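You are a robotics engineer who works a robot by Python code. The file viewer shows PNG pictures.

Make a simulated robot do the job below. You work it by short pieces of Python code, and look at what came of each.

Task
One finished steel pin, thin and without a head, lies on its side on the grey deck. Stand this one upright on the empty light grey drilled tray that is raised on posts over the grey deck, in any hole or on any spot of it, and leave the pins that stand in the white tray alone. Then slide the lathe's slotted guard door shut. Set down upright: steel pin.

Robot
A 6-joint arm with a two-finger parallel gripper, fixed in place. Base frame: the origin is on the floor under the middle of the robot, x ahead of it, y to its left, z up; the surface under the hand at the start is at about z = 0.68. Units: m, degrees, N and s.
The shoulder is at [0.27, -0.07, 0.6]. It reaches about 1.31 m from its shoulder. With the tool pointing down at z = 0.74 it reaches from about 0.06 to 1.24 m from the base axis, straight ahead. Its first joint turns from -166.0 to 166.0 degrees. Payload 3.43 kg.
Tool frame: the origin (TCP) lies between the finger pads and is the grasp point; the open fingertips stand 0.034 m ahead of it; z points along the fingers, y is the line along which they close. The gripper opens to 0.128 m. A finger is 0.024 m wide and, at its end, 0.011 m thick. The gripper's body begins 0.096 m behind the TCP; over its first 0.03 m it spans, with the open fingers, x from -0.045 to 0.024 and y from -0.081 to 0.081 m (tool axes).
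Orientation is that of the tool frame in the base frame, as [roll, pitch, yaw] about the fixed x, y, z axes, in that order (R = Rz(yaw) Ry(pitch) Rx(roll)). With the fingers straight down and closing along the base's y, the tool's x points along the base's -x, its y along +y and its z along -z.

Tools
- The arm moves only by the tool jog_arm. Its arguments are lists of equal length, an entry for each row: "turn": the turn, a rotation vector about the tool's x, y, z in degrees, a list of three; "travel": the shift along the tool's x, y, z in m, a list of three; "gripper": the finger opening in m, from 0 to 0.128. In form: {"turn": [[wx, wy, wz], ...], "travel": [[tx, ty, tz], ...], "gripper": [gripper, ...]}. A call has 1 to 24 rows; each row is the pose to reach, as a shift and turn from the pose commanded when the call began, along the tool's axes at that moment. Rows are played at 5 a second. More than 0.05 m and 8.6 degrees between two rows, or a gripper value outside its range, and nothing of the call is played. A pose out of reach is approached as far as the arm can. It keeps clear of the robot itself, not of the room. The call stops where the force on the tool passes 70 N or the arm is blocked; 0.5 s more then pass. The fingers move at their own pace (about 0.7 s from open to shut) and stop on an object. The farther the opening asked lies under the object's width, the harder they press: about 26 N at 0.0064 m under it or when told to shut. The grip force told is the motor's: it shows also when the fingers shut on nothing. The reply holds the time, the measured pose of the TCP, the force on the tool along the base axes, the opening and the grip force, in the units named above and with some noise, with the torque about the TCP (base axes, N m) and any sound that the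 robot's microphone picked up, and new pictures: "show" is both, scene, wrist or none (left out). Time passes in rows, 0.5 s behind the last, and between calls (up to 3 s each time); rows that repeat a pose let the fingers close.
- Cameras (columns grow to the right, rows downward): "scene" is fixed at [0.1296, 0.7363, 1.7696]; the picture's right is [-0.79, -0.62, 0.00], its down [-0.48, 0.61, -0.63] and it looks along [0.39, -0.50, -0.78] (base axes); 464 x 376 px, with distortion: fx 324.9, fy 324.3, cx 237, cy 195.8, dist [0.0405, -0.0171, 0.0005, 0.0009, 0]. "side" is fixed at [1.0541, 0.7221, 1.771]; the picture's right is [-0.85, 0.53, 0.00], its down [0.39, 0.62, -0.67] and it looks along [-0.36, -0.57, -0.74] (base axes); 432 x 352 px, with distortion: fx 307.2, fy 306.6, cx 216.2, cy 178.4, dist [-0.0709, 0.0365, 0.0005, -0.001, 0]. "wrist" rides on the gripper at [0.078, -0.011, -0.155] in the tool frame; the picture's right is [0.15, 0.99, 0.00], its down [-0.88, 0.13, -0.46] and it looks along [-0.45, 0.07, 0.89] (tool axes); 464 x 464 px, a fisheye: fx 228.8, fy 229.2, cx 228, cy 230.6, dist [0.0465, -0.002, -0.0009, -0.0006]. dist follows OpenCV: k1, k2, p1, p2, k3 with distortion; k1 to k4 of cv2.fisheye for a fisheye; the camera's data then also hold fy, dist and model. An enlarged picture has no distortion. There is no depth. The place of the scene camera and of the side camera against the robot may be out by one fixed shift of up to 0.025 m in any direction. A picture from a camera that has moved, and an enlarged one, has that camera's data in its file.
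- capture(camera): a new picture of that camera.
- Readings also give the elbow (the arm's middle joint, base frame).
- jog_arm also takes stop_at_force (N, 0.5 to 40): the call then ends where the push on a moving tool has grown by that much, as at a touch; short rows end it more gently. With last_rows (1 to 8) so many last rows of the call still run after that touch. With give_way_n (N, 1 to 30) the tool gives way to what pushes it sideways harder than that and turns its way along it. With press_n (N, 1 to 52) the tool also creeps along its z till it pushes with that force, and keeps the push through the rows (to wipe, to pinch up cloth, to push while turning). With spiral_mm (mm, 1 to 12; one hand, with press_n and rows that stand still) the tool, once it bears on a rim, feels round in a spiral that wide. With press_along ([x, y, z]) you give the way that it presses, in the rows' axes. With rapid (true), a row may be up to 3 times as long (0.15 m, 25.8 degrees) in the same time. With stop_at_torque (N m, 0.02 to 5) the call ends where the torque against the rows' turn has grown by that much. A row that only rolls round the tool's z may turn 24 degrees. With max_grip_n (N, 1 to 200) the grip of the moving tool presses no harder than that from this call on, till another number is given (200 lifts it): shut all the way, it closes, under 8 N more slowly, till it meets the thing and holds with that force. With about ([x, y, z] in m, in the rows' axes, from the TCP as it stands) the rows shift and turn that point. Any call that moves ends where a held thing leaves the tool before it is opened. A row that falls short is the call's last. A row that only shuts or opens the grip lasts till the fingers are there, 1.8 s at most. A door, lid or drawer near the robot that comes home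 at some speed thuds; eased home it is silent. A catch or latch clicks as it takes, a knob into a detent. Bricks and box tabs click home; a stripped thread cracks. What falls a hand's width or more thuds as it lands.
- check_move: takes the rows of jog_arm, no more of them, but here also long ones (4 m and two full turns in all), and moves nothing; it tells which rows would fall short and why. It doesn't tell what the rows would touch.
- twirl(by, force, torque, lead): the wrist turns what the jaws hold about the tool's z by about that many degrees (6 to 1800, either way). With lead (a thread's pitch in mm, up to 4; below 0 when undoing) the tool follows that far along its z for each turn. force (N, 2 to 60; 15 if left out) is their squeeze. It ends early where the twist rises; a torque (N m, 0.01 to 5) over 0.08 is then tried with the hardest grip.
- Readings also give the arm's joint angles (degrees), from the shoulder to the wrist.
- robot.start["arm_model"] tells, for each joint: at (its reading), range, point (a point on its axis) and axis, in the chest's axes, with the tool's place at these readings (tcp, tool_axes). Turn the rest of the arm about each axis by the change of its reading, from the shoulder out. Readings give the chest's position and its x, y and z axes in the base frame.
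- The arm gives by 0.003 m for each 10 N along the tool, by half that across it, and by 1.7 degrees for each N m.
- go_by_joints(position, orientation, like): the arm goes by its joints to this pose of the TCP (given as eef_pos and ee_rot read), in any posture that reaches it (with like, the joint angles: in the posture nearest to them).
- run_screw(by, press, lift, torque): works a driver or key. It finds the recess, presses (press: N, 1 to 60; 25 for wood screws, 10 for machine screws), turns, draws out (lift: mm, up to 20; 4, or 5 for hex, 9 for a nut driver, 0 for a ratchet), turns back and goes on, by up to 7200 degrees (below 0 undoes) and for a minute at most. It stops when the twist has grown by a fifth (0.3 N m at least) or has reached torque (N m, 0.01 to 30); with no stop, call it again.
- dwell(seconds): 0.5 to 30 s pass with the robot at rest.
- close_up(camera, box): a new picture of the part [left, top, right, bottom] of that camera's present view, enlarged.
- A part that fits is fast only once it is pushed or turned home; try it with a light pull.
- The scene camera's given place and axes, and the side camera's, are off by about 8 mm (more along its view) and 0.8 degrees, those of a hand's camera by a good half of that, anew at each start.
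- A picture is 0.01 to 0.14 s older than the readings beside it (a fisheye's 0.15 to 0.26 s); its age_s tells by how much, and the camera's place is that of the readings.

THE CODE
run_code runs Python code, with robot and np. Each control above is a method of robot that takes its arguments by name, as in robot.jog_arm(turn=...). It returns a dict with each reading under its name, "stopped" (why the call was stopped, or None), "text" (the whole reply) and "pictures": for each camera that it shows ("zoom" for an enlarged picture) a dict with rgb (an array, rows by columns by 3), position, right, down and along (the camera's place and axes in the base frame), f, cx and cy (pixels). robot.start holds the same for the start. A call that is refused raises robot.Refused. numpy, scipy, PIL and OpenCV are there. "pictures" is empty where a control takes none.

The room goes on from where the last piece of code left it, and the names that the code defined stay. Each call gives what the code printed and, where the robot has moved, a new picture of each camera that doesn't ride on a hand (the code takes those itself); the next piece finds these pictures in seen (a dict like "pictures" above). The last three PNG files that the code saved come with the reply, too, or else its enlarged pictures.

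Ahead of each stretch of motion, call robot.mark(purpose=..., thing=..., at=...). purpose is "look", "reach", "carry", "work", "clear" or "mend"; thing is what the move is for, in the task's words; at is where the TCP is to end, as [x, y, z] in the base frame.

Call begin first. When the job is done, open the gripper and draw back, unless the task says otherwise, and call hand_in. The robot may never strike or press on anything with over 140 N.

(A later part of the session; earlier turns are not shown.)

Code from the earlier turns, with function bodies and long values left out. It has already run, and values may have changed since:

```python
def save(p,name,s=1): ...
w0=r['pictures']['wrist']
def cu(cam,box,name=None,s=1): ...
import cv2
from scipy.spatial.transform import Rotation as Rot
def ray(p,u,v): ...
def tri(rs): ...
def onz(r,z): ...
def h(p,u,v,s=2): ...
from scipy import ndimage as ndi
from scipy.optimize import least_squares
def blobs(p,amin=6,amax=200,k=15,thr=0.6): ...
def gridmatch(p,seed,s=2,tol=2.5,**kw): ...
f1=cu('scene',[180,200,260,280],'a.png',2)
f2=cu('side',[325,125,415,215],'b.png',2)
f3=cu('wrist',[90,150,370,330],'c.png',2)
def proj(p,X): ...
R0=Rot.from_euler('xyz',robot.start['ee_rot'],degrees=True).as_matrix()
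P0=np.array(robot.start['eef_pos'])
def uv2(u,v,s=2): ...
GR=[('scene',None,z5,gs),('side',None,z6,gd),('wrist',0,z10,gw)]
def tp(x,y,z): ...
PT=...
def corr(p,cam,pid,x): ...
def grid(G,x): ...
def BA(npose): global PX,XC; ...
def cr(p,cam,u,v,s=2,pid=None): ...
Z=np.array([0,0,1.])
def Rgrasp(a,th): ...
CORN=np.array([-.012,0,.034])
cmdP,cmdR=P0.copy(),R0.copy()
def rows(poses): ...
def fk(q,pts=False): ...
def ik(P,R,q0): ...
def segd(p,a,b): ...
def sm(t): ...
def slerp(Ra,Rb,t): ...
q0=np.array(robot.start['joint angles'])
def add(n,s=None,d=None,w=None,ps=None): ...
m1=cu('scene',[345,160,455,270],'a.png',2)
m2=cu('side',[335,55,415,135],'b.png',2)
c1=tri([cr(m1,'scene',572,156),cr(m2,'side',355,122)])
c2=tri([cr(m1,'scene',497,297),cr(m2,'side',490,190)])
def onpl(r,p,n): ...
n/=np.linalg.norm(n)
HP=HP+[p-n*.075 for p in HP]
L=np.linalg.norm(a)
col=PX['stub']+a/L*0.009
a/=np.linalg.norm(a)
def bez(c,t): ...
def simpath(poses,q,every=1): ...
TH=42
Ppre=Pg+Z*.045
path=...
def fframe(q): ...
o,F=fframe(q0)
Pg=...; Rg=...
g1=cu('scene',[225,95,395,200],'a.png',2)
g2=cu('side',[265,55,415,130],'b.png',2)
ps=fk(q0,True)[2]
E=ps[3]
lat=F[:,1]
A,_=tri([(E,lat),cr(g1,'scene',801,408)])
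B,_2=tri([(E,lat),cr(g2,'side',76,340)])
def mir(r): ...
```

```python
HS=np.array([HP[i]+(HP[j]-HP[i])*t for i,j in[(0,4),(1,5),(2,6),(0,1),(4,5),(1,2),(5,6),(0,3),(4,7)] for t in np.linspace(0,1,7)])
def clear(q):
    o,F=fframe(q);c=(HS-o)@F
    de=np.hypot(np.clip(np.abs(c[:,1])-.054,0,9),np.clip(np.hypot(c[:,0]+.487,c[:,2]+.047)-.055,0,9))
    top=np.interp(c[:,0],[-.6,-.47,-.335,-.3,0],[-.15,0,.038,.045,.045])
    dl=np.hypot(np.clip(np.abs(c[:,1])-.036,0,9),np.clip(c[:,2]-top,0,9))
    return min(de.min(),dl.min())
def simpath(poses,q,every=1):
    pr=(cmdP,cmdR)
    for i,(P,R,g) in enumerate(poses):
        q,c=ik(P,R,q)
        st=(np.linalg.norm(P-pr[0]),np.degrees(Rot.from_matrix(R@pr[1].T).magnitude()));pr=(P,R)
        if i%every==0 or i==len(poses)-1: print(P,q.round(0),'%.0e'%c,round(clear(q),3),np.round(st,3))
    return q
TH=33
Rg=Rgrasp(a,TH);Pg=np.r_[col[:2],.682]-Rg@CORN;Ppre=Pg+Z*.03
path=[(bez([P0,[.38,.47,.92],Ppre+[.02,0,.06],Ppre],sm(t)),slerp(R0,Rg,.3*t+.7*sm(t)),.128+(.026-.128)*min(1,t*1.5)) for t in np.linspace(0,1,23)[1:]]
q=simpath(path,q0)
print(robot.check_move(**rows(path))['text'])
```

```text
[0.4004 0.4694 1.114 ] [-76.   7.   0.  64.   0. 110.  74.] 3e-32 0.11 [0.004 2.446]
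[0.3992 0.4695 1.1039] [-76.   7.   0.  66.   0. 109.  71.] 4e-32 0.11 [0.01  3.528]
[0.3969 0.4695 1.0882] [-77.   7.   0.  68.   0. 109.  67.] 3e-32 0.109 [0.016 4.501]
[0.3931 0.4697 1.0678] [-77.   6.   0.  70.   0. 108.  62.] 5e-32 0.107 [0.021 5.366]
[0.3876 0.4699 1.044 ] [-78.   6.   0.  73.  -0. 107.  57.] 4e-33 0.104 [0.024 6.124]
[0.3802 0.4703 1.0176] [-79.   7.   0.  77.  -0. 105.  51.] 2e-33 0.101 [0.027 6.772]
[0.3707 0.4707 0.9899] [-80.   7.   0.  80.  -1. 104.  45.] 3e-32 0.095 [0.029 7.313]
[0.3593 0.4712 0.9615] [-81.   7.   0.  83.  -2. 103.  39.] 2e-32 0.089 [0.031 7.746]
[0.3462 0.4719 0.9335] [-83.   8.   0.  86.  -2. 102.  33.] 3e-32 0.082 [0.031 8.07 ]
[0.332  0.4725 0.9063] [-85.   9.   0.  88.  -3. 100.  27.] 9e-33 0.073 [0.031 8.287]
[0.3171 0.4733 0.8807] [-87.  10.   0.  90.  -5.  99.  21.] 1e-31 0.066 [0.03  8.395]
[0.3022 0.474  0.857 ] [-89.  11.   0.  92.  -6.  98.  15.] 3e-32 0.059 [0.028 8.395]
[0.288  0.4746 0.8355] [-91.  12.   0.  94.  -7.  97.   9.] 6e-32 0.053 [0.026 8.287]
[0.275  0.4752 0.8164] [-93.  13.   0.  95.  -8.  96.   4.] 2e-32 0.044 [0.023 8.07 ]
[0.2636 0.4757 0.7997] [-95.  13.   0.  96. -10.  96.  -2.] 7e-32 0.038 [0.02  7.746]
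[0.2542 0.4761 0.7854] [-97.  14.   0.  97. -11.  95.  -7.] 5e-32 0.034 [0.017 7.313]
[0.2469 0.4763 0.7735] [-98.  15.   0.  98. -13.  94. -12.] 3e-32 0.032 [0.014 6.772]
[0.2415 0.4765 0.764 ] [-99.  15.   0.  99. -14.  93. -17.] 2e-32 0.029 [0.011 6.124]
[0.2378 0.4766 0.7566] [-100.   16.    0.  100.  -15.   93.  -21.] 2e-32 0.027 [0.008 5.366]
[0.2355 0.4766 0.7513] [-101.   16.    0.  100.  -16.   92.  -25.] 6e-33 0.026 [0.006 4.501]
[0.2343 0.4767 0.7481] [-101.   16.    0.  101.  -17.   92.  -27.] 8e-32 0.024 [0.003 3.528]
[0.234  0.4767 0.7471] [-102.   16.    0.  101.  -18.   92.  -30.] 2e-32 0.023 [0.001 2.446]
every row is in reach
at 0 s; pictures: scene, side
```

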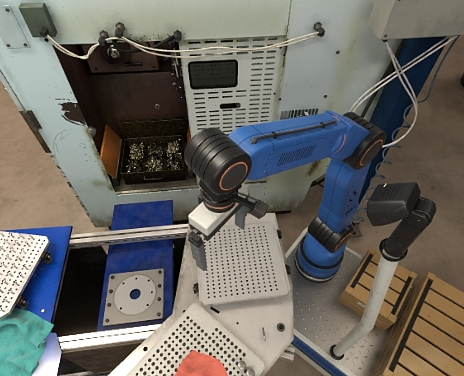

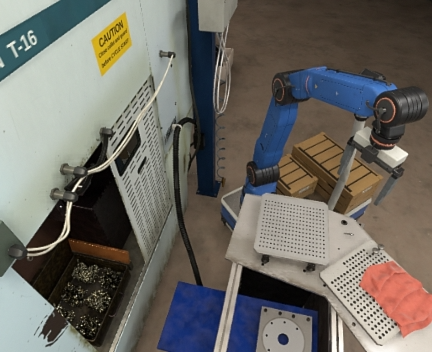

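```python
def meas(r): return np.array(r['eef_pos']),Rot.from_euler('xyz',r['ee_rot'],degrees=True).as_matrix()
def go(poses,**kw):
    global cmdP,cmdR,last
    r=robot.jog_arm(**rows(poses),**kw);last=r
    print(r['text'])
    if r['stopped']: cmdP,cmdR=meas(r)
    else: cmdP,cmdR=poses[-1][0].copy(),poses[-1][1].copy()
    P,R=meas(r);print('err',(P-poses[-1][0])*1000,np.degrees(Rot.from_matrix(R@poses[-1][1].T).as_rotvec()))
    return r
robot.mark(purpose='reach',thing='steel pin',at=Pg.tolist())
r1=go(path)
w1=robot.capture(camera='wrist')['pictures']['wrist'];save(w1,'a.png',2)
def zoomat(cam,base,X,half,name=None):
    u=proj(corr(base,cam,None,XC),X)[0];H,W=base['rgb'].shape[:2];hv=half*H/W
    return cu(cam,[max(0,int(u[0]-half)),max(0,int(u[1]-hv)),min(W,int(u[0]+half)),min(H,int(u[1]+hv))],name,2)
k1=zoomat('wrist',w1,col+a*.005+Z*.01,40,'b.png')
k2=cu('scene',[330,140,450,260],'c.png',2)
```

```text
t: 5.6
eef_pos: [0.2327, 0.4738, 0.7492]
ee_rot: [-180.0, -33.0, -44.8]
force: [-0.6, 0.0, -1.0]
moment: [0.02, -0.01, 0.02]
grip_width: 0.0259
grasp_force: 0.1
joint angles: [-101.9, 15.5, 0.0, 101.1, -17.5, 91.8, -29.4]
elbow: [0.2329, 0.1222, 1.1406]
joints allow a turn about the tool's z of: [200.0, -140.0]
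chest position: [0.2701, 0.0009, 0.5985]
chest axes: [[1.0, 0.0, -0.001], [0.0, 1.0, -0.001], [0.001, 0.001, 1.0]]
err [-1.273  -2.8523  2.1495] [ 0.     -0.      0.0723]
at 6 s; pictures: scene, side, a.png, b.png, c.png
```

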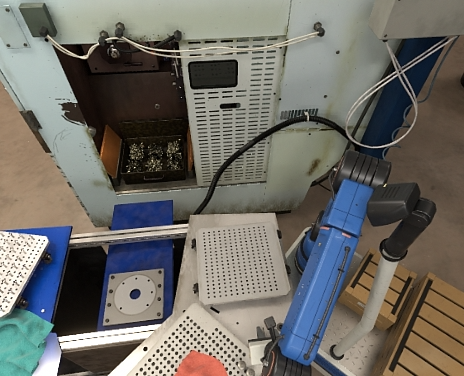

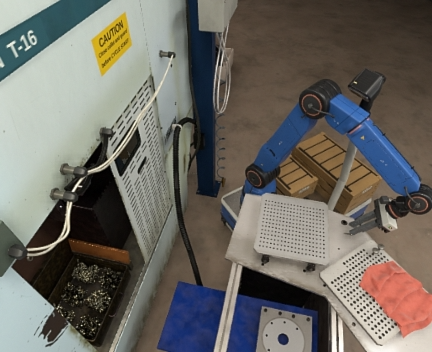

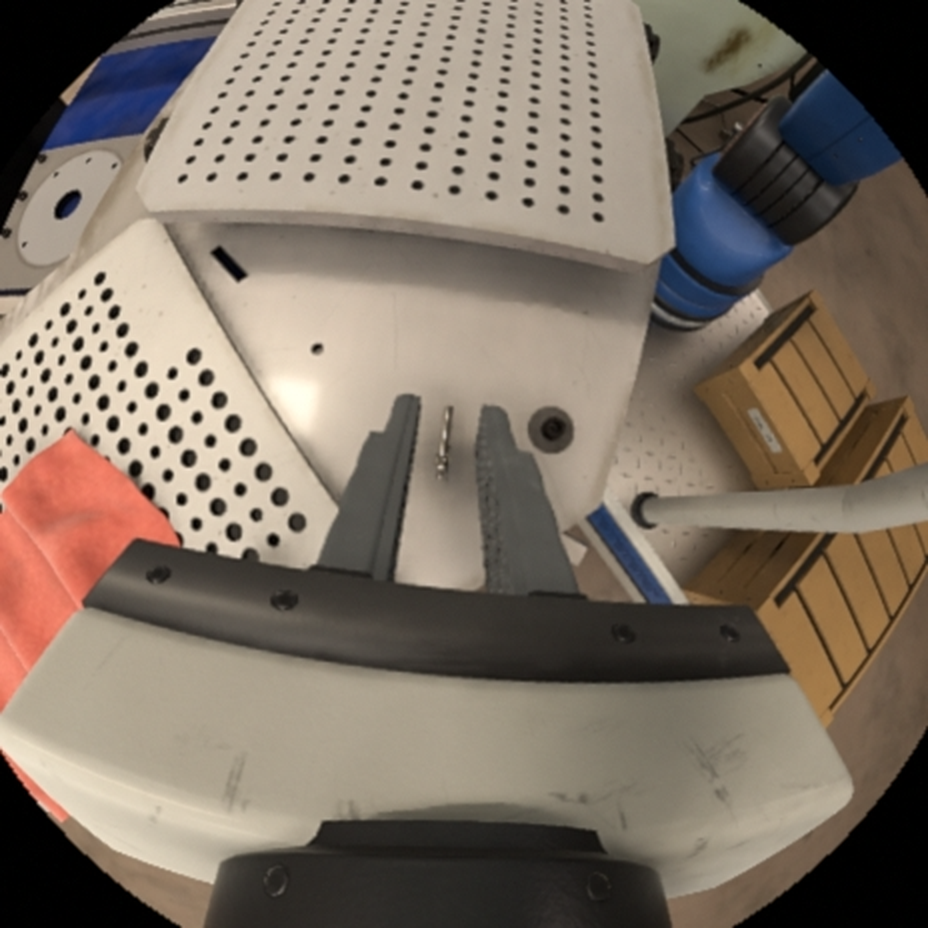

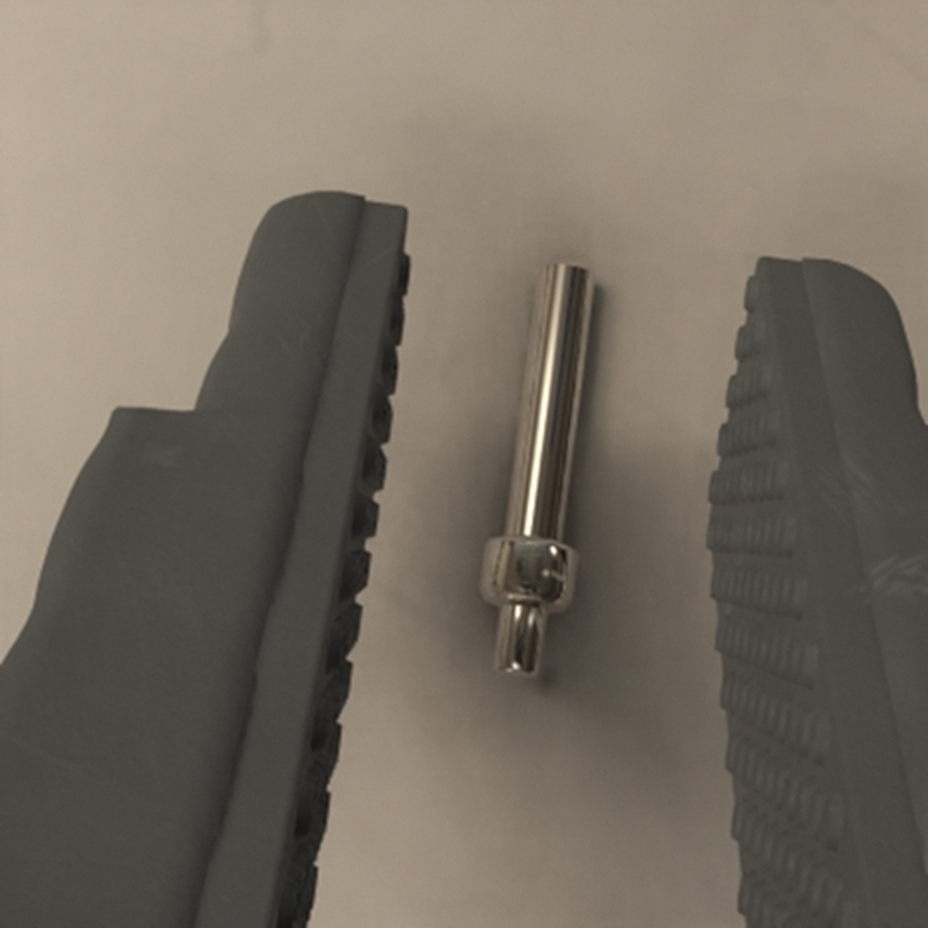

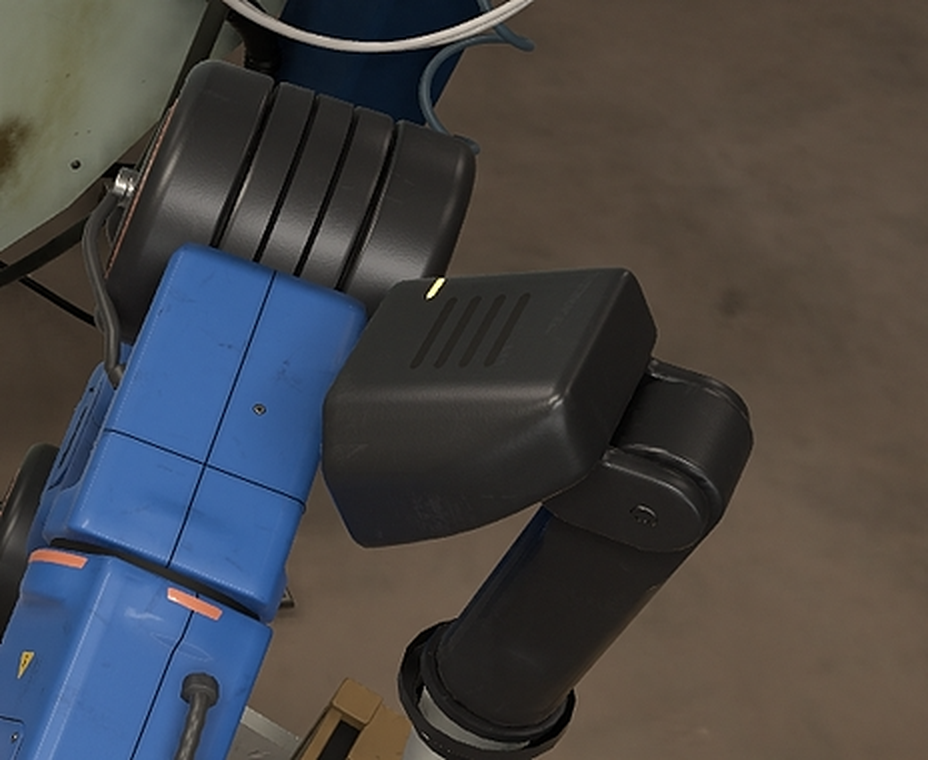

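```python
def wgrid(w,pid,box,name=None,tol=6,**kw):
    p=cu('wrist',box,name,2)
    B=blobs(p,**kw);G=np.array([(i,j) for i in range(19) for j in range(13)],float)
    P=proj(corr(p,'wrist',None,XC),grid(G,XC))
    ins=(P>8).all(1)&(P<455).all(1);G=G[ins];P=P[ins]
    for it in range(4):
        D=np.linalg.norm(P[:,None]-B[None,:,:2],axis=2);j=D.argmin(1);ok=D.min(1)<(tol if it==0 else 2 if it<3 else .7)
        if it==0: print('first',np.median(B[j[ok],:2]-P[ok],axis=0),ok.sum(),len(ok))
        H,_=cv2.findHomography(G[ok],B[j[ok],:2],cv2.RANSAC,1.5);P=cv2.perspectiveTransform(G[None],H)[0]
    print(ok.sum(),D.min(1)[ok].mean())
    return ('wrist',pid,p,(G[ok],B[j[ok],:2]))
gr1=wgrid(w1,1,[130,20,290,140],'a.png',k=25,amax=400)
k3=cu('wrist',[135,135,305,305],'b.png',2)
k4=cu('side',[325,190,405,260],'c.png',2)
print(w1['position'],k1['position'],k3['position'],gr1[2]['position'],r1['eef_pos']+meas(r1)[1]@[.078,-.011,-.155])
print(w0['position'],P0+R0@[.078,-.011,-.155])
```

```text
numpy/_core/fromnumeric.py:3860: RuntimeWarning: Mean of empty slice.
  return _methods._mean(a, axis=axis, dtype=dtype,
numpy/_core/_methods.py:136: RuntimeWarning: invalid value encountered in divide
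  ret = um.true_divide(
first [nan nan] 0 124
Traceback (most recent call last):
  File "code18", line 13, in <module>
    gr1=wgrid(w1,1,[130,20,290,140],'a.png',k=25,amax=400)
  File "code18", line 10, in wgrid
    H,_=cv2.findHomography(G[ok],B[j[ok],:2],cv2.RANSAC,1.5);P=cv2.perspectiveTransform(G[None],H)[0]
        ~~~~~~~~~~~~~~~~~~^^^^^^^^^^^^^^^^^^^^^^^^^^^^^^^^^^
cv2.error: OpenCV(4.12.0) /io/opencv/modules/calib3d/src/fundam.cpp:390: error: (-28:Unknown error code -28) The input arrays should have at least 4 corresponding point sets to calculate Homography in function 'findHomography'
at 6 s; pictures: a.png
```

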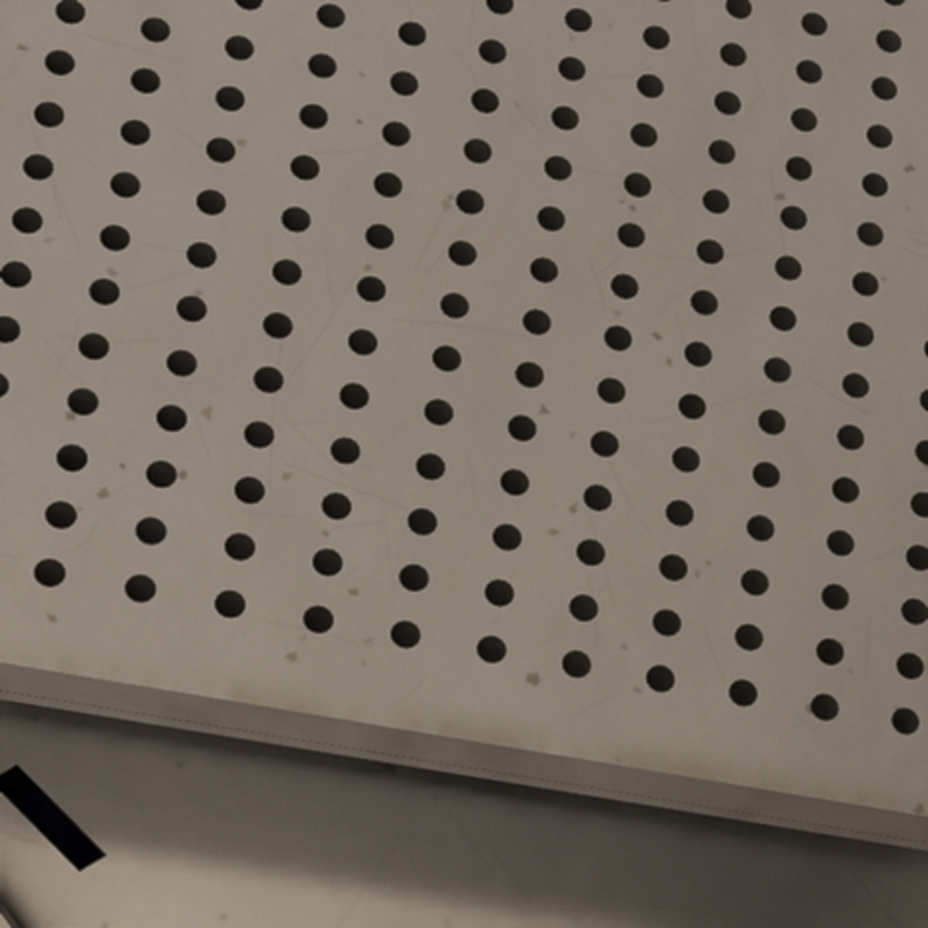

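```python
gr1=wgrid(w1,1,[130,20,290,140],'a.png',tol=14,k=25,amax=400)
print(proj(corr(w1,'wrist',None,XC),grid([[0,0],[0,12]],XC))*2+.5)
print(proj(corr(gr1[2],'wrist',None,XC),grid([[0,0],[0,10]],XC))*2+.5)
k3=cu('wrist',[135,135,305,305],'b.png',2)
k4=cu('side',[325,190,405,260],'c.png',2)
print(w1['position'],k1['position'],k3['position'],gr1[2]['position'],r1['eef_pos']+meas(r1)[1]@[.078,-.011,-.155])
print(w0['position'],P0+R0@[.078,-.011,-.155])
```

```text
first [ 7.2311 11.395 ] 1 124
Traceback (most recent call last):
  File "code19", line 2, in <module>
    gr1=wgrid(w1,1,[130,20,290,140],'a.png',tol=14,k=25,amax=400)
  File "code18", line 10, in wgrid
    H,_=cv2.findHomography(G[ok],B[j[ok],:2],cv2.RANSAC,1.5);P=cv2.perspectiveTransform(G[None],H)[0]
        ~~~~~~~~~~~~~~~~~~^^^^^^^^^^^^^^^^^^^^^^^^^^^^^^^^^^
cv2.error: OpenCV(4.12.0) /io/opencv/modules/calib3d/src/fundam.cpp:390: error: (-28:Unknown error code -28) The input arrays should have at least 4 corresponding point sets to calculate Homography in function 'findHomography'
at 6 s; pictures: a.png
```

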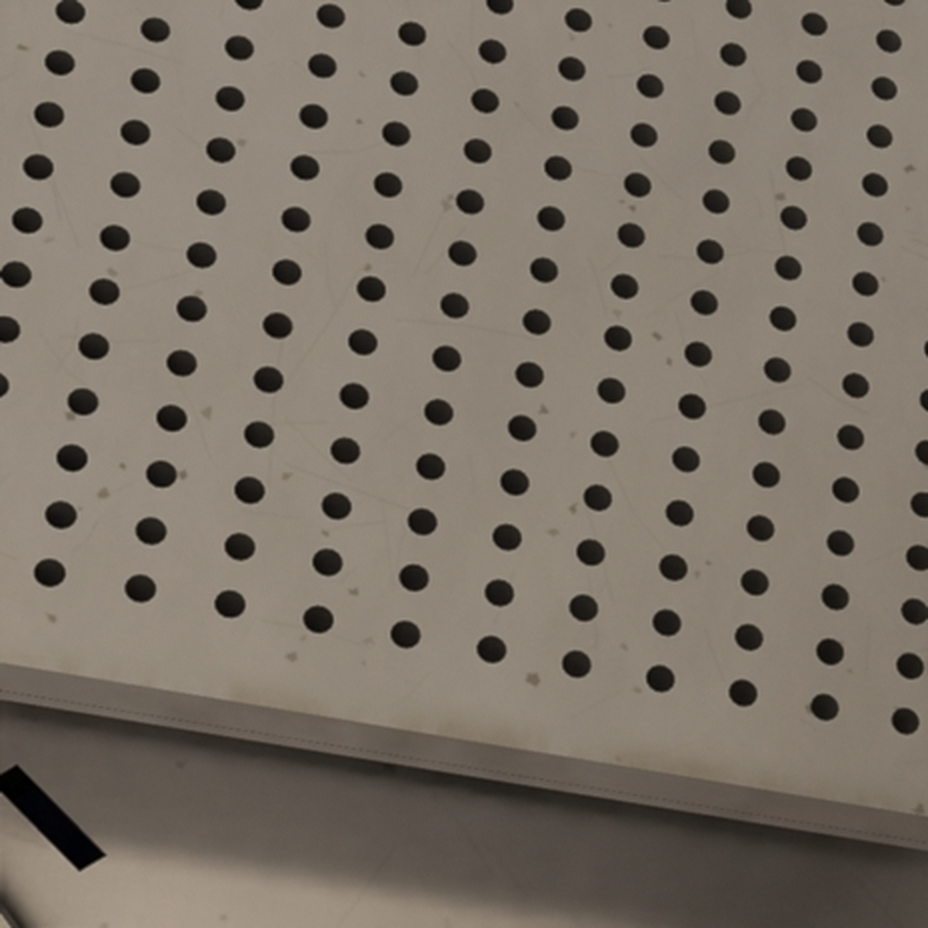

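```python
k0=cu('wrist',[130,20,290,140])
print(proj(corr(w1,'wrist',None,XC),grid([[0,0],[0,12]],XC))*2+.5)
print(proj(corr(k0,'wrist',None,XC),grid([[0,0],[0,10]],XC))*2+.5)
k3=cu('wrist',[135,135,305,305],'b.png',2)
k4=cu('side',[325,190,405,260],'c.png',2)
for n in ['hole','washer','corner','shank','stub','bigh']: print(n,[proj(corr(p,'wrist',None,XC),PX[n])[0]*2+.5 for p in (w1,k3,k1)])
print(w1['position'],k1['position'],k3['position'],r1['eef_pos']+meas(r1)[1]@[.078,-.011,-.155])
print(w0['position'],P0+R0@[.078,-.011,-.155])
print(fk(r1['joint angles']))
```

```text
[[588.8009 209.1149]
 [173.4736 172.5707]]
[[883.1282 699.6521]
 [ 16.3094 545.9416]]
hole [array([307.237 , 342.8933]), array([122.4596, 217.2637]), array([-282.5203, -128.2912])]
washer [array([542.22  , 424.3264]), array([726.9056, 433.1218]), array([1095.7658,  363.9187])]
corner [array([590.3973, 502.667 ]), array([852.9126, 630.8536]), array([1383.093 ,  814.7959])]
shank [array([438.8742, 400.5429]), array([467.9776, 374.566 ]), array([505.3461, 230.397 ])]
stub [array([429.3948, 472.1814]), array([444.6517, 552.6591]), array([452.1572, 636.4931])]
bigh [array([285.238 , 516.3347]), array([ 67.6902, 668.1611]), array([-407.4081,  899.8663])]
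[0.228  0.4943 0.9202] [0.228  0.4943 0.9202] [0.228  0.4943 0.9202] [0.227  0.495  0.9217]
[0.3219 0.4551 1.2705] [0.3228 0.4581 1.2726]
(array([0.2321, 0.4725, 0.751 ]), array([[ 0.5948, -0.7041,  0.3879],
       [-0.5908, -0.7101, -0.3831],
       [ 0.5452, -0.0014, -0.8383]]))
at 6 s; pictures: b.png, c.png
```

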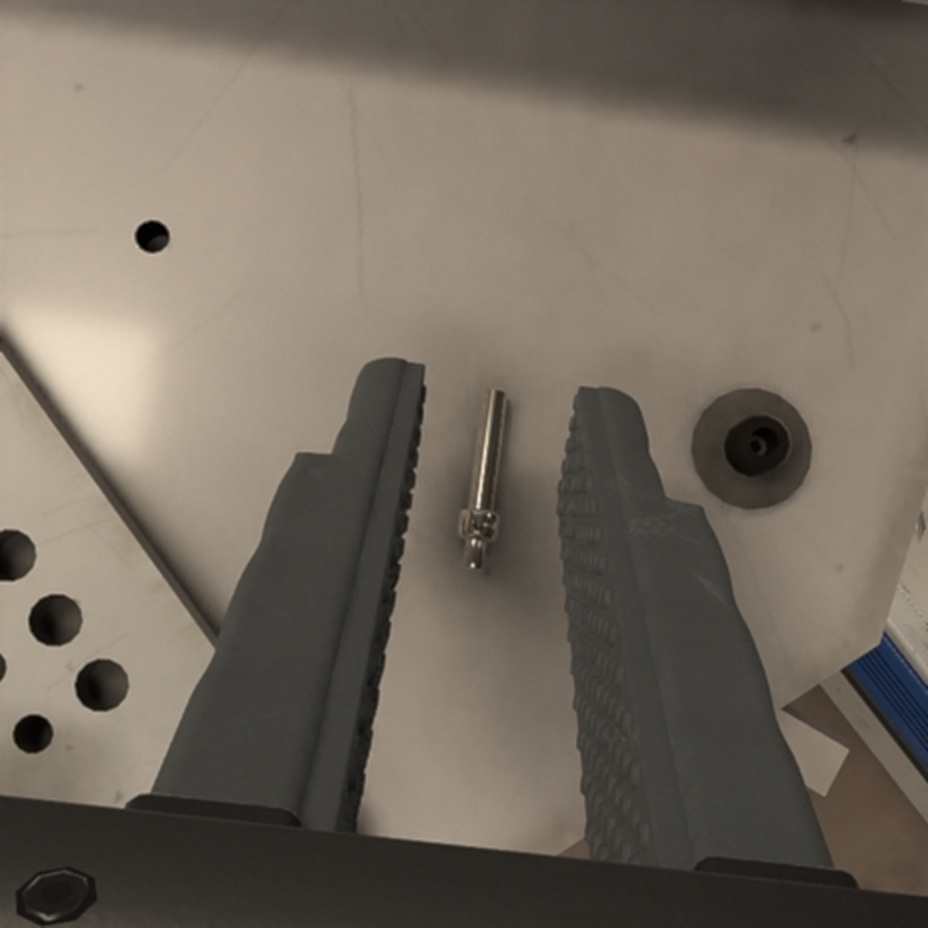

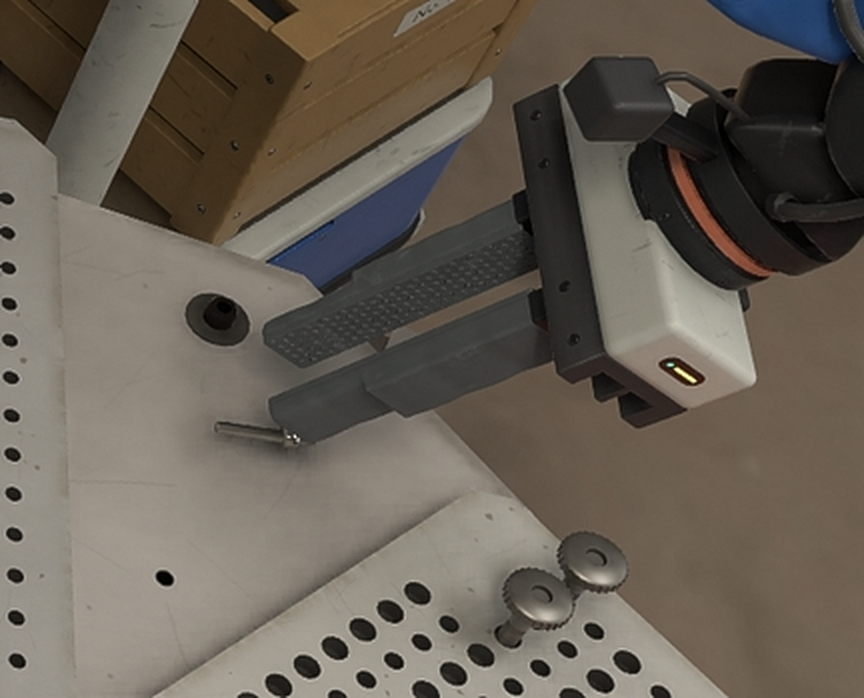

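```python
MT=np.array([.078,-.011,-.155])
def axes(p):
    U,_,Vt=np.linalg.svd(np.c_[p['right'],p['down'],p['along']]);return U@Vt
POSES=[(robot.start,w0),(r1,w1)]
MR=Rot.from_matrix([meas(r)[1].T@axes(w) for r,w in POSES]).mean().as_matrix()
def camtool(w):
    R=axes(w)@MR.T;return np.array(w['position'])-R@MT,R
def tool(k,x):
    P,R=camtool(POSES[k][1]);j=29+6*k
    return P+x[j+3:j+6],Rot.from_rotvec(x[j:j+3]).as_matrix()@R
def corr(p,cam,pid,x):
    q=dict(p);o={'scene':0,'side':6,'wrist':12}[cam]
    if cam=='wrist' and pid is not None:
        P,R=tool(pid,x);C=R@MR;pos=P+R@MT
    else: C=axes(p);pos=np.array(p['position'])
    pos=pos+C@x[o+3:o+6];C=C@Rot.from_rotvec(x[o:o+3]).as_matrix()
    if cam!='wrist': pos=pos+x[18:21]
    q['position']=pos;q['right'],q['down'],q['along']=C.T
    return q
e=.0003
KN=[('scene',0,f1,(-.012,-.064-e,.034),uv2(605,233),1.5),('scene',0,f1,(.012,-.064-e,.034),uv2(679,281),1.5),
    ('side',0,f2,(-.012,-.064-e,.034),uv2(187,391),1.5),('side',0,f2,(-.012,.064+e,.034),uv2(453,609),1.5),
    ('wrist',0,f3,(-.012,-.064-e,.034),uv2(244,388),1),('wrist',0,f3,(.012,-.064-e,.034),uv2(243,315),1),
    ('wrist',0,f3,(-.012,.064+e,.034),uv2(630,438),1),('wrist',0,f3,(.012,.064+e,.034),uv2(649,373),1),
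    ('wrist',1,k1,(.012,-.013-e,.034),uv2(407,206),2),('wrist',1,k1,(.012,.013+e,.034),uv2(759,256),2),
    ('side',1,k4,(.012,.013+e,.034),uv2(264,345),1.5),('side',1,k4,(-.012,.013+e,.034),uv2(304,370),1.5)]
g=gridmatch(k0,{(0,0):(905,720),(0,10):(49,572),(10,2):(879,136),(10,10):(155,29)},k=25,amax=400) if False else None
Pp_=proj(corr(k0,'wrist',None,XC),grid([[0,0],[0,10],[8,10],[8,2]],XC))*2+.5;print(Pp_+[27,24])
g=gridmatch(k0,{(0,0):(905,720),(0,10):(49,572),(8,10):(135,132),(8,2):(788,267)},k=25,amax=400)
GR=GR[:3]+[('wrist',1,k0,g)]
for n,p,u in [('hole',k3,(152,236)),('washer',k3,(751,448)),('corner',k3,(880,643)),('shank',k1,(568,267)),('stub',k1,(514,671)),('bigh',k3,(101,684))]:
    PT[n]=PT[n][:3]+[('wrist',1,p,uv2(*u))]
def BA(verbose=True):
    global XC,PX
    npose=len(POSES);names=list(PT);n0=29+6*npose
    x0=np.zeros(n0+3*len(names));x0[:29]=XC[:29]
    for i,n in enumerate(names): x0[n0+3*i:n0+3*i+3]=tri([ray(corr(p,c,k,x0),*u) for c,k,p,u in PT[n]])[0]
    def res(x,v=False):
        r=[]
        for c,k,p,(G,U) in GR:
            e=proj(corr(p,c,k,x),grid(G,x))-U;r.append(e.ravel()/0.4)
            if v: print('grid',c,k,np.sqrt((e**2).mean()).round(3),end='; ')
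        for c,k,p,X,u,s in KN:
            P,R=tool(k,x);e=proj(corr(p,c,k,x),P+R@np.array(X))[0]-u;r.append(e/s)
            if v: print('kn',c,k,e.round(1),end='; ')
        for i,n in enumerate(names):
            es=[proj(corr(p,c,k,x),x[n0+3*i:n0+3*i+3])[0]-u for c,k,p,u in PT[n]]
            r+= [e/0.7 for e in es]
            if v: print('\n',n,x[n0+3*i:n0+3*i+3],np.round(es,1).tolist(),end='')
        d=np.radians
        r+=[x[0:3]/d(.6),x[3:6]/[.005,.005,.01],x[6:9]/d(.6),x[9:12]/[.005,.005,.01],x[12:15]/d(.4),x[15:18]/[.003,.003,.005],x[18:21]/.014,x[27:29]/d(.1)]
        for k in range(npose): r+=[x[29+6*k:32+6*k]/d(.1),x[32+6*k:35+6*k]/.001,(tool(k,x)[0]-POSES[k][0]['eef_pos'])/.0015]
        return np.concatenate(r)
    s=least_squares(res,x0,x_scale='jac');res(s.x,verbose);XC=s.x
    sd=np.sqrt(np.diag(np.linalg.inv(s.jac.T@s.jac)))
    PX={n:XC[n0+3*i:n0+3*i+3] for i,n in enumerate(names)}
    print('\ncost',s.cost,'scene',np.degrees(XC[:3]),XC[3:6],'side',np.degrees(XC[6:9]),XC[9:12],'\nwrist',np.degrees(XC[12:15]),XC[15:18],'sd',np.degrees(sd[12:15]),sd[15:18],'shift',XC[18:21],'\ntray',XC[21:29],sd[21:27])
    for k in range(npose): print('pose',k,tool(k,XC)[0],np.degrees(XC[29+6*k:32+6*k]),XC[32+6*k:35+6*k],POSES[k][0]['eef_pos'])
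BA()
```

```text
[[910.1282 723.6521]
 [ 43.3094 569.9416]
 [132.0487 125.0355]
 [793.5915 265.7383]]
136 0.06968722218733403
grid scene None 0.074; grid side None 0.046; grid wrist 0 0.034; grid wrist 1 0.064; kn scene 0 [-1.2 -2.7]; kn scene 0 [-1.2 -1.7]; kn side 0 [-1.  -0.7]; kn side 0 [-0.7 -1.6]; kn wrist 0 [ 0.2 -0.7]; kn wrist 0 [0.6 0.3]; kn wrist 0 [-0.6 -0. ]; kn wrist 0 [ 0.  -0.1]; kn wrist 1 [ 3.8 -0.5]; kn wrist 1 [-1.1 -1.3]; kn side 1 [0.3 0.4]; kn side 1 [0.4 1.2]; 
 hole [0.3295 0.4857 0.6793] [[-0.6, -0.2], [0.2, -0.1], [-0.4, -0.3], [0.0, 0.2]]
 washer [0.2147 0.4099 0.6797] [[-0.4, -0.3], [-0.2, -0.1], [-0.1, -0.1], [0.0, 0.4]]
 corner [0.1639 0.4142 0.6789] [[-0.2, -1.3], [-0.7, 0.1], [-0.0, -1.0], [-1.1, 0.8]]
 shank [0.2584 0.4477 0.6821] [[-0.8, -0.4], [-0.2, -0.5], [-0.8, -0.5], [-0.3, 0.4]]
 stub [0.2312 0.4751 0.6847] [[-0.8, -0.5], [-0.8, -0.4], [0.3, -0.0], [0.2, 0.4]]
 bigh [0.2571 0.5471 0.6914] [[-0.7, -0.0], [-0.2, -0.3], [-0.3, -0.3], [0.0, 0.3]]
 corner2 [0.476  0.055  0.6783] [[-0.3, -0.1], [-0.2, -0.3], [0.2, -0.3]]
 dA [ 0.849  -0.1459  0.9277] [[-0.4, -0.0], [0.0, -0.1], [-0.2, -0.5]]
 dB [ 0.8044 -0.1904  0.8985] [[-0.0, -0.2], [0.1, 0.2], [-0.1, -0.1]]
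 dC [ 0.8112 -0.1839  0.8643] [[-0.3, -0.2], [0.0, -0.4], [0.1, -0.5]]
 dE [ 0.9045 -0.0907  0.9111] [[-0.2, 0.3], [-0.2, -0.4]]
cost 46.34542540629149 scene [-1.2736  0.6521 -0.6981] [-0.002  -0.0017  0.0074] side [-0.0251  0.0574 -0.1191] [ 0.0024  0.0017 -0.0005] 
wrist [-0.1349  0.2801 -0.0088] [ 0.0019 -0.0002 -0.0002] sd [0.0783 0.0791 0.1477] [0.0003 0.0003 0.0006] shift [ 0.0142  0.0132 -0.0113] 
tray [ 0.2861  0.3357  0.7343 -0.7759  0.0133  0.0184 -0.0001 -0.0003] [0.0007 0.0007 0.001  0.0026 0.     0.    ]
pose 0 [0.3999 0.4672 1.1162] [ 0.0075 -0.0044  0.0373] [-0.0002  0.0009  0.0006] [0.4008, 0.4694, 1.1176]
pose 1 [0.2338 0.4732 0.7482] [ 0.0074 -0.0148 -0.0506] [-0.      0.0003  0.0005] [0.2327, 0.4738, 0.7492]
at 6 s; pictures: none, as the robot has not moved
```

```python
ax=PX['shank']-PX['stub'];L=np.linalg.norm(ax);ax/=L;print(L,ax,np.degrees(np.arcsin(ax[2])))
def onpin(u,v):
    X,e=tri([(PX['stub'],ax),cr(k1,'wrist',u,v,2,1)]);return X
for u in[(533,540),(524,606)]: print('from shank end',(PX['shank']-onpin(*u))@ax)
for u,v,z in[((524,400),(579,407),.683),((482,566),(576,579),.684),((498,645),(542,651),.6845)]:
    print('dia',np.linalg.norm(onz(cr(k1,'wrist',*u,2,1),z)-onz(cr(k1,'wrist',*v,2,1),z)))
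# hole diameter from area
def holedia(p,pid,ij):
    c=grid(ij,XC)[0];s=np.linspace(-.005,.005,101);X=np.array([c+[u,v,0] for u in s for v in s]);U=proj(corr(p,'wrist',pid,XC),X)
    g=ndi.map_coordinates(np.asarray(p['rgb']).mean(2),[U[:,1],U[:,0]],order=1);t=(np.percentile(g,5)+np.percentile(g,80))/2
    return 2*np.sqrt((g<t).sum()*1e-8/np.pi)
print([holedia(k0,1,ij) for ij in([0,5],[1,6],[3,4])])
a=ax*[1,1,0];a/=np.linalg.norm(a);Pc,Rc=tool(1,XC);print(a,Rc[:,1]@a,Pc+Rc@CORN)
```

```text
0.03866365415122128 [ 0.7032 -0.7079 -0.0658] -3.770327151437129
from shank end 0.026268957002505863
from shank end 0.032500080119939004
dia 0.005174020579571747
dia 0.00875506158802207
dia 0.00407579953912644
[np.float64(0.0061473367963484505), np.float64(0.006151477811837496), np.float64(0.006160784919842212)]
[ 0.7048 -0.7094 -0.    ] 0.006605545579731991 [0.2398 0.4672 0.7132]
at 6 s; pictures: none, as the robot has not moved
```

```python
DECK=.6793
tgt=PX['shank']-a*.031;tgt[2]=DECK+.0008
dP=tgt-(Pc+Rc@CORN);print(dP)
S,RS=cmdP.copy(),cmdR.copy()
fr=[.14,.29,.44,.59,.72,.83,.91,.96,.985,1]
path=[(S+np.r_[dP[:2]*min(1,t*1.4),dP[2]*t],RS,.026) for t in fr]
robot.mark(purpose='reach',thing='steel pin',at=(Pc+dP).tolist())
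r2=go(path,stop_at_force=4)
w2=robot.capture(camera='wrist')['pictures']['wrist']
print(camtool(w2)[0]-camtool(w1)[0],fk(r2['joint angles'])[0]-fk(r1['joint angles'])[0])
l1=zoomat('wrist',w2,tgt+a*.01,40,'a.png')
l3=cu('wrist',[115,110,305,300],'b.png',2)
l4=cu('side',[335,215,375,250],'c.png',2)
```

```text
[-0.0033  0.0025 -0.0331]
t: 8.6
eef_pos: [0.2302, 0.4754, 0.7154]
ee_rot: [-180.0, -33.1, -44.6]
force: [-0.6, 0.2, 0.6]
moment: [-0.02, -0.01, 0.05]
grip_width: 0.0259
grasp_force: 0.1
joint angles: [-102.1, 17.2, 0.0, 103.0, -17.4, 88.5, -28.1]
elbow: [0.2277, 0.1375, 1.1316]
joints allow a turn about the tool's z of: [200.0, -140.0]
chest position: [0.2701, 0.001, 0.5985]
chest axes: [[1.0, 0.0, -0.001], [0.0, 1.0, -0.0011], [0.001, 0.0011, 1.0]]
err [-0.4956 -3.7239  1.4167] [-0.0704 -0.071   0.2723]
[-0.0038  0.0036 -0.0344] [-0.003   0.003  -0.0342]
at 9 s; pictures: scene, side, a.png, b.png, c.png
```

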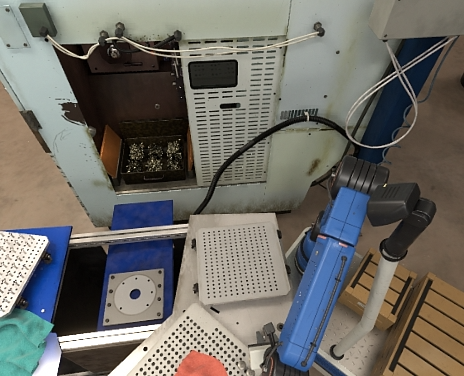

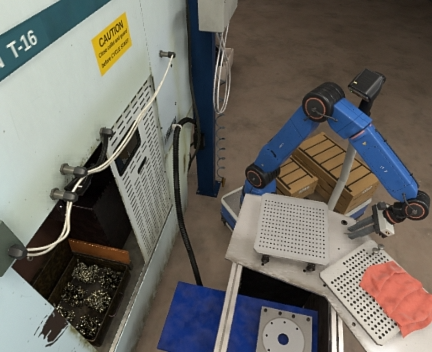

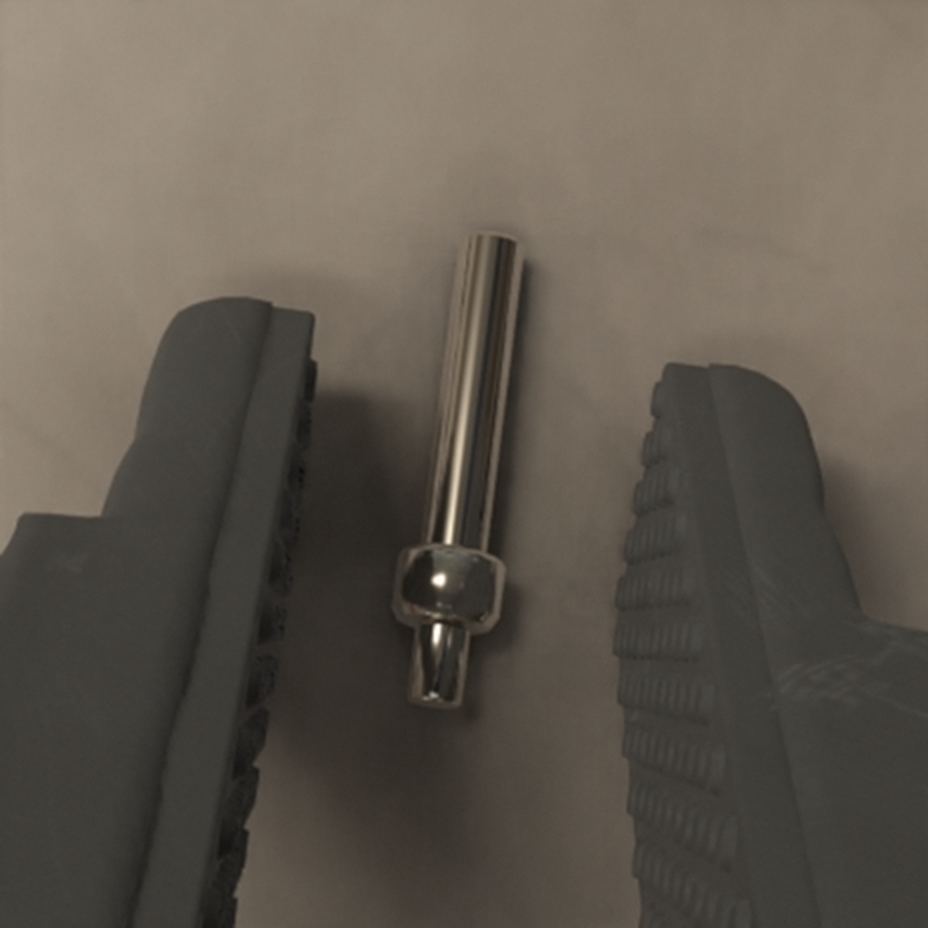

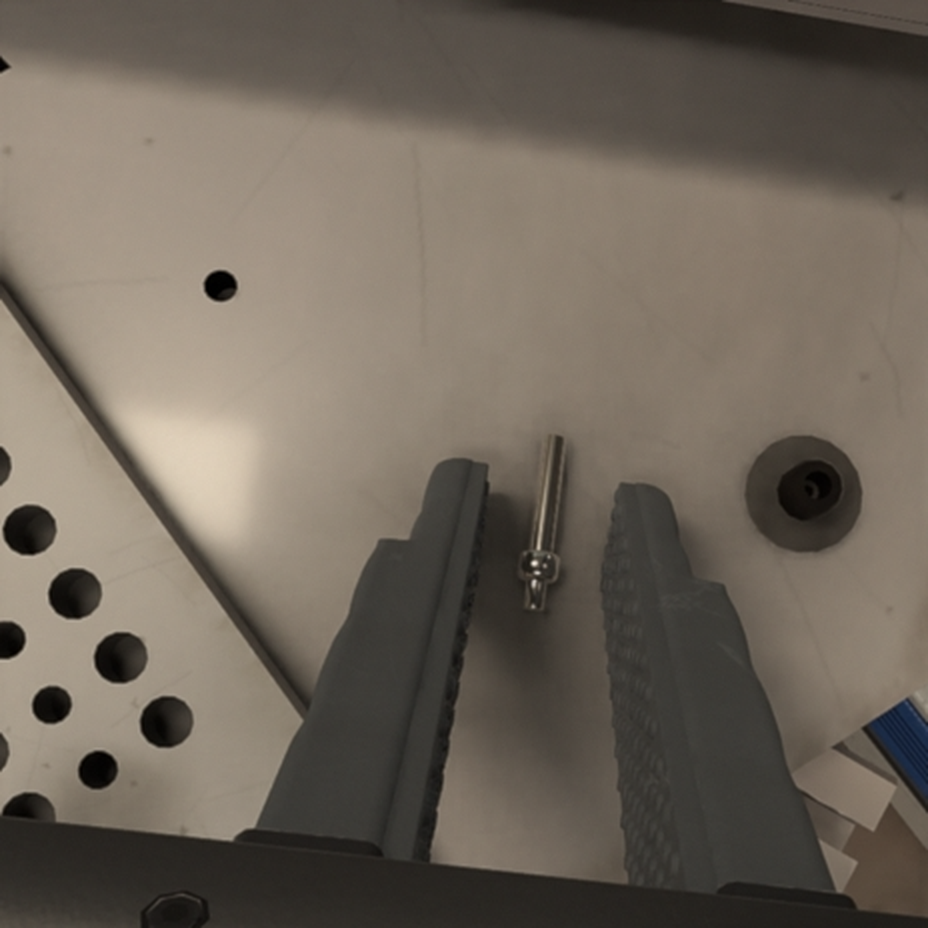

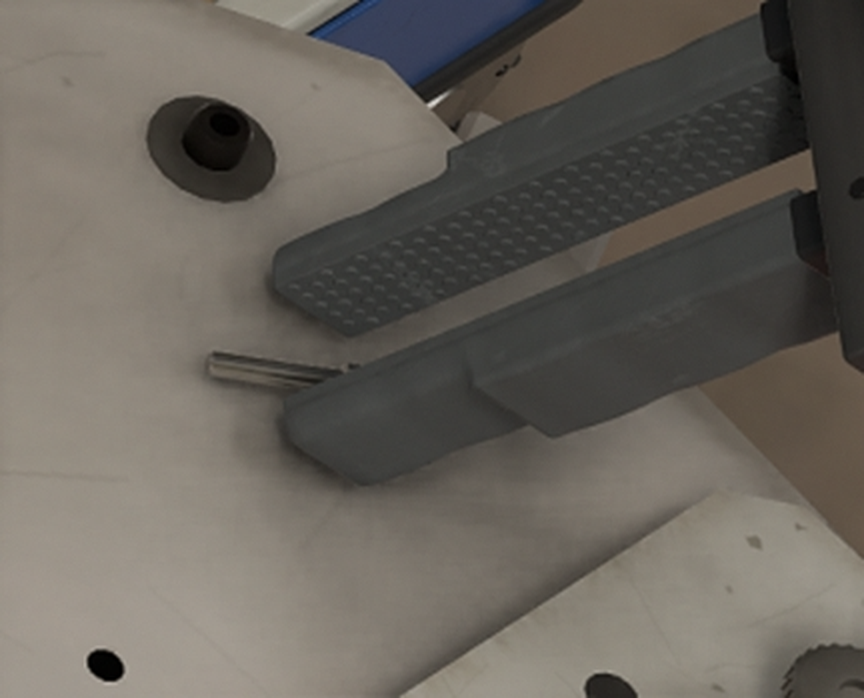

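```python
POSES=POSES[:2]+[(r2,w2)]
gr2=wgrid(w2,2,[130,5,290,110],None,tol=12,k=25,amax=500)
GR=GR[:4]+[gr2]
for n,p,u in [('hole',l3,(220,285)),('washer',l3,(803,493)),('shank',l1,(496,235)),('stub',l1,(434,706)),('bigh',l3,(166,721))]:
    PT[n]=PT[n][:4]+[('wrist',2,p,uv2(*u))]
KN=KN[:12]+[('side',2,l4,(.012,.013+e,.034),uv2(273,287),2),('side',2,l4,(-.012,.013+e,.034),uv2(349,338),2)]
BA()
Pc,Rc=tool(2,XC);c=Pc+Rc@CORN;print(c,(PX['shank']-c)@a,Rc.T@(PX['shank']-Pc),Rc.T@(PX['stub']-Pc))
```

```text
first [-3.1835 10.3417] 81 101
101 0.019462464291304597
grid scene None 0.075; grid side None 0.044; grid wrist 0 0.034; grid wrist 1 0.065; grid wrist 2 0.034; kn scene 0 [-1.2 -2.5]; kn scene 0 [-1.3 -1.6]; kn side 0 [-1.  -0.6]; kn side 0 [-0.9 -1.7]; kn wrist 0 [ 0.5 -0.7]; kn wrist 0 [0.9 0.4]; kn wrist 0 [-0.9 -0.3]; kn wrist 0 [-0.4 -0.3]; kn wrist 1 [ 3.7 -0.5]; kn wrist 1 [-1.7 -1.5]; kn side 1 [0.1 0.5]; kn side 1 [0.1 1.3]; kn side 2 [ 0.5 -1. ]; kn side 2 [ 1.8 -0.6]; 
 hole [0.3296 0.4862 0.6786] [[-0.6, -0.3], [0.2, -0.2], [-0.5, -0.3], [-0.1, -0.0], [0.0, 0.5]]
 washer [0.2146 0.4103 0.6791] [[-0.5, -0.4], [-0.2, -0.2], [-0.1, 0.0], [-0.0, 0.3], [0.2, 0.5]]
 corner [0.1636 0.4146 0.678 ] [[-0.2, -1.3], [-0.7, 0.1], [-0.0, -1.1], [-1.1, 0.8]]
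 shank [0.2583 0.448  0.6819] [[-0.5, -1.1], [-0.1, -1.1], [-1.2, -0.7], [0.4, -0.8], [-1.0, 1.3]]
 stub [0.2308 0.4756 0.6834] [[-0.5, 0.1], [-0.8, -0.2], [0.3, -0.3], [0.6, 1.4], [-0.4, -1.2]]
 bigh [0.2571 0.5477 0.6906] [[-0.7, -0.1], [-0.3, -0.3], [-0.4, -0.2], [-0.0, 0.2], [0.0, 0.4]]
 corner2 [0.4761 0.0546 0.6775] [[-0.3, -0.1], [-0.2, -0.3], [0.2, -0.3]]
 dA [ 0.8496 -0.147   0.9273] [[-0.4, -0.0], [0.0, -0.2], [-0.2, -0.4]]
 dB [ 0.805  -0.1915  0.898 ] [[-0.0, -0.1], [0.1, 0.2], [-0.1, -0.1]]
 dC [ 0.8118 -0.185   0.8638] [[-0.3, -0.1], [0.0, -0.4], [0.1, -0.4]]
 dE [ 0.9053 -0.0916  0.9107] [[-0.2, 0.3], [-0.2, -0.5]]
cost 61.787403503252406 scene [-1.2721  0.658  -0.6651] [-0.0017 -0.0011  0.0063] side [-0.0408  0.0796 -0.0968] [ 0.0017  0.0017 -0.0015] 
wrist [-0.1671  0.2794  0.0378] [ 0.0019 -0.0002 -0.0009] sd [0.0675 0.0679 0.1413] [0.0003 0.0003 0.0006] shift [ 0.0147  0.0134 -0.0107] 
tray [ 0.286   0.3359  0.7335 -0.7764  0.0133  0.0184 -0.0004 -0.0001] [0.0006 0.0006 0.0008 0.0025 0.     0.    ]
pose 0 [0.4    0.4674 1.116 ] [0.0081 0.0006 0.0529] [-0.0001  0.0011  0.0004] [0.4008, 0.4694, 1.1176]
pose 1 [0.2337 0.4736 0.7472] [ 0.0026 -0.0498 -0.0244] [-0.0001  0.0007 -0.0006] [0.2327, 0.4738, 0.7492]
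pose 2 [0.2301 0.4756 0.7153] [ 0.0148  0.0315 -0.0471] [ 0.0001 -0.0009  0.0019] [0.2302, 0.4754, 0.7154]
[0.2361 0.4696 0.6802] 0.030964147788617065 [ 0.0148 -0.0003  0.0495] [-0.0169 -0.0005  0.027 ]
at 9 s; pictures: 048_zoom.png
```

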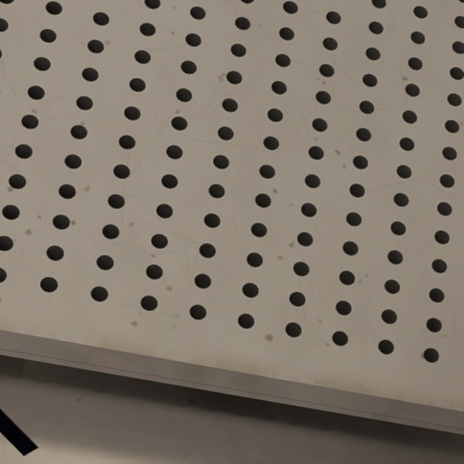

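```python
S,RS=cmdP.copy(),cmdR.copy()
robot.mark(purpose='reach',thing='steel pin',at=(Pc-Z*.0007).tolist())
r3=go([(S-Z*.0007,RS,0.0)]*4,max_grip_n=20)
w3=robot.capture(camera='wrist')['pictures']['wrist']
n1=cu('wrist',[187,172,267,252],'a.png',2)
n4=cu('side',[335,215,375,250],'c.png',2)
```

```text
t: 10.5
eef_pos: [0.2313, 0.4786, 0.7152]
ee_rot: [180.0, -33.3, -44.7]
force: [1.1, 0.5, 2.7]
mean force: [0.83, -0.11, 2.63]
moment: [-0.02, -0.06, -0.03]
grip_width: 0.0074
grasp_force: 18.4
joint angles: [-102.2, 17.4, 0.0, 102.8, -17.5, 88.7, -28.1]
elbow: [0.2246, 0.1398, 1.1315]
joints allow a turn about the tool's z of: [200.0, -140.0]
chest position: [0.2701, 0.0009, 0.5985]
chest axes: [[1.0, 0.0, -0.001], [0.0, 1.0, -0.0011], [0.001, 0.0011, 1.0]]
err [ 0.6044 -0.5239  1.9167] [-0.2113 -0.2129  0.1723]
at 11 s; pictures: scene, side, a.png, c.png
```

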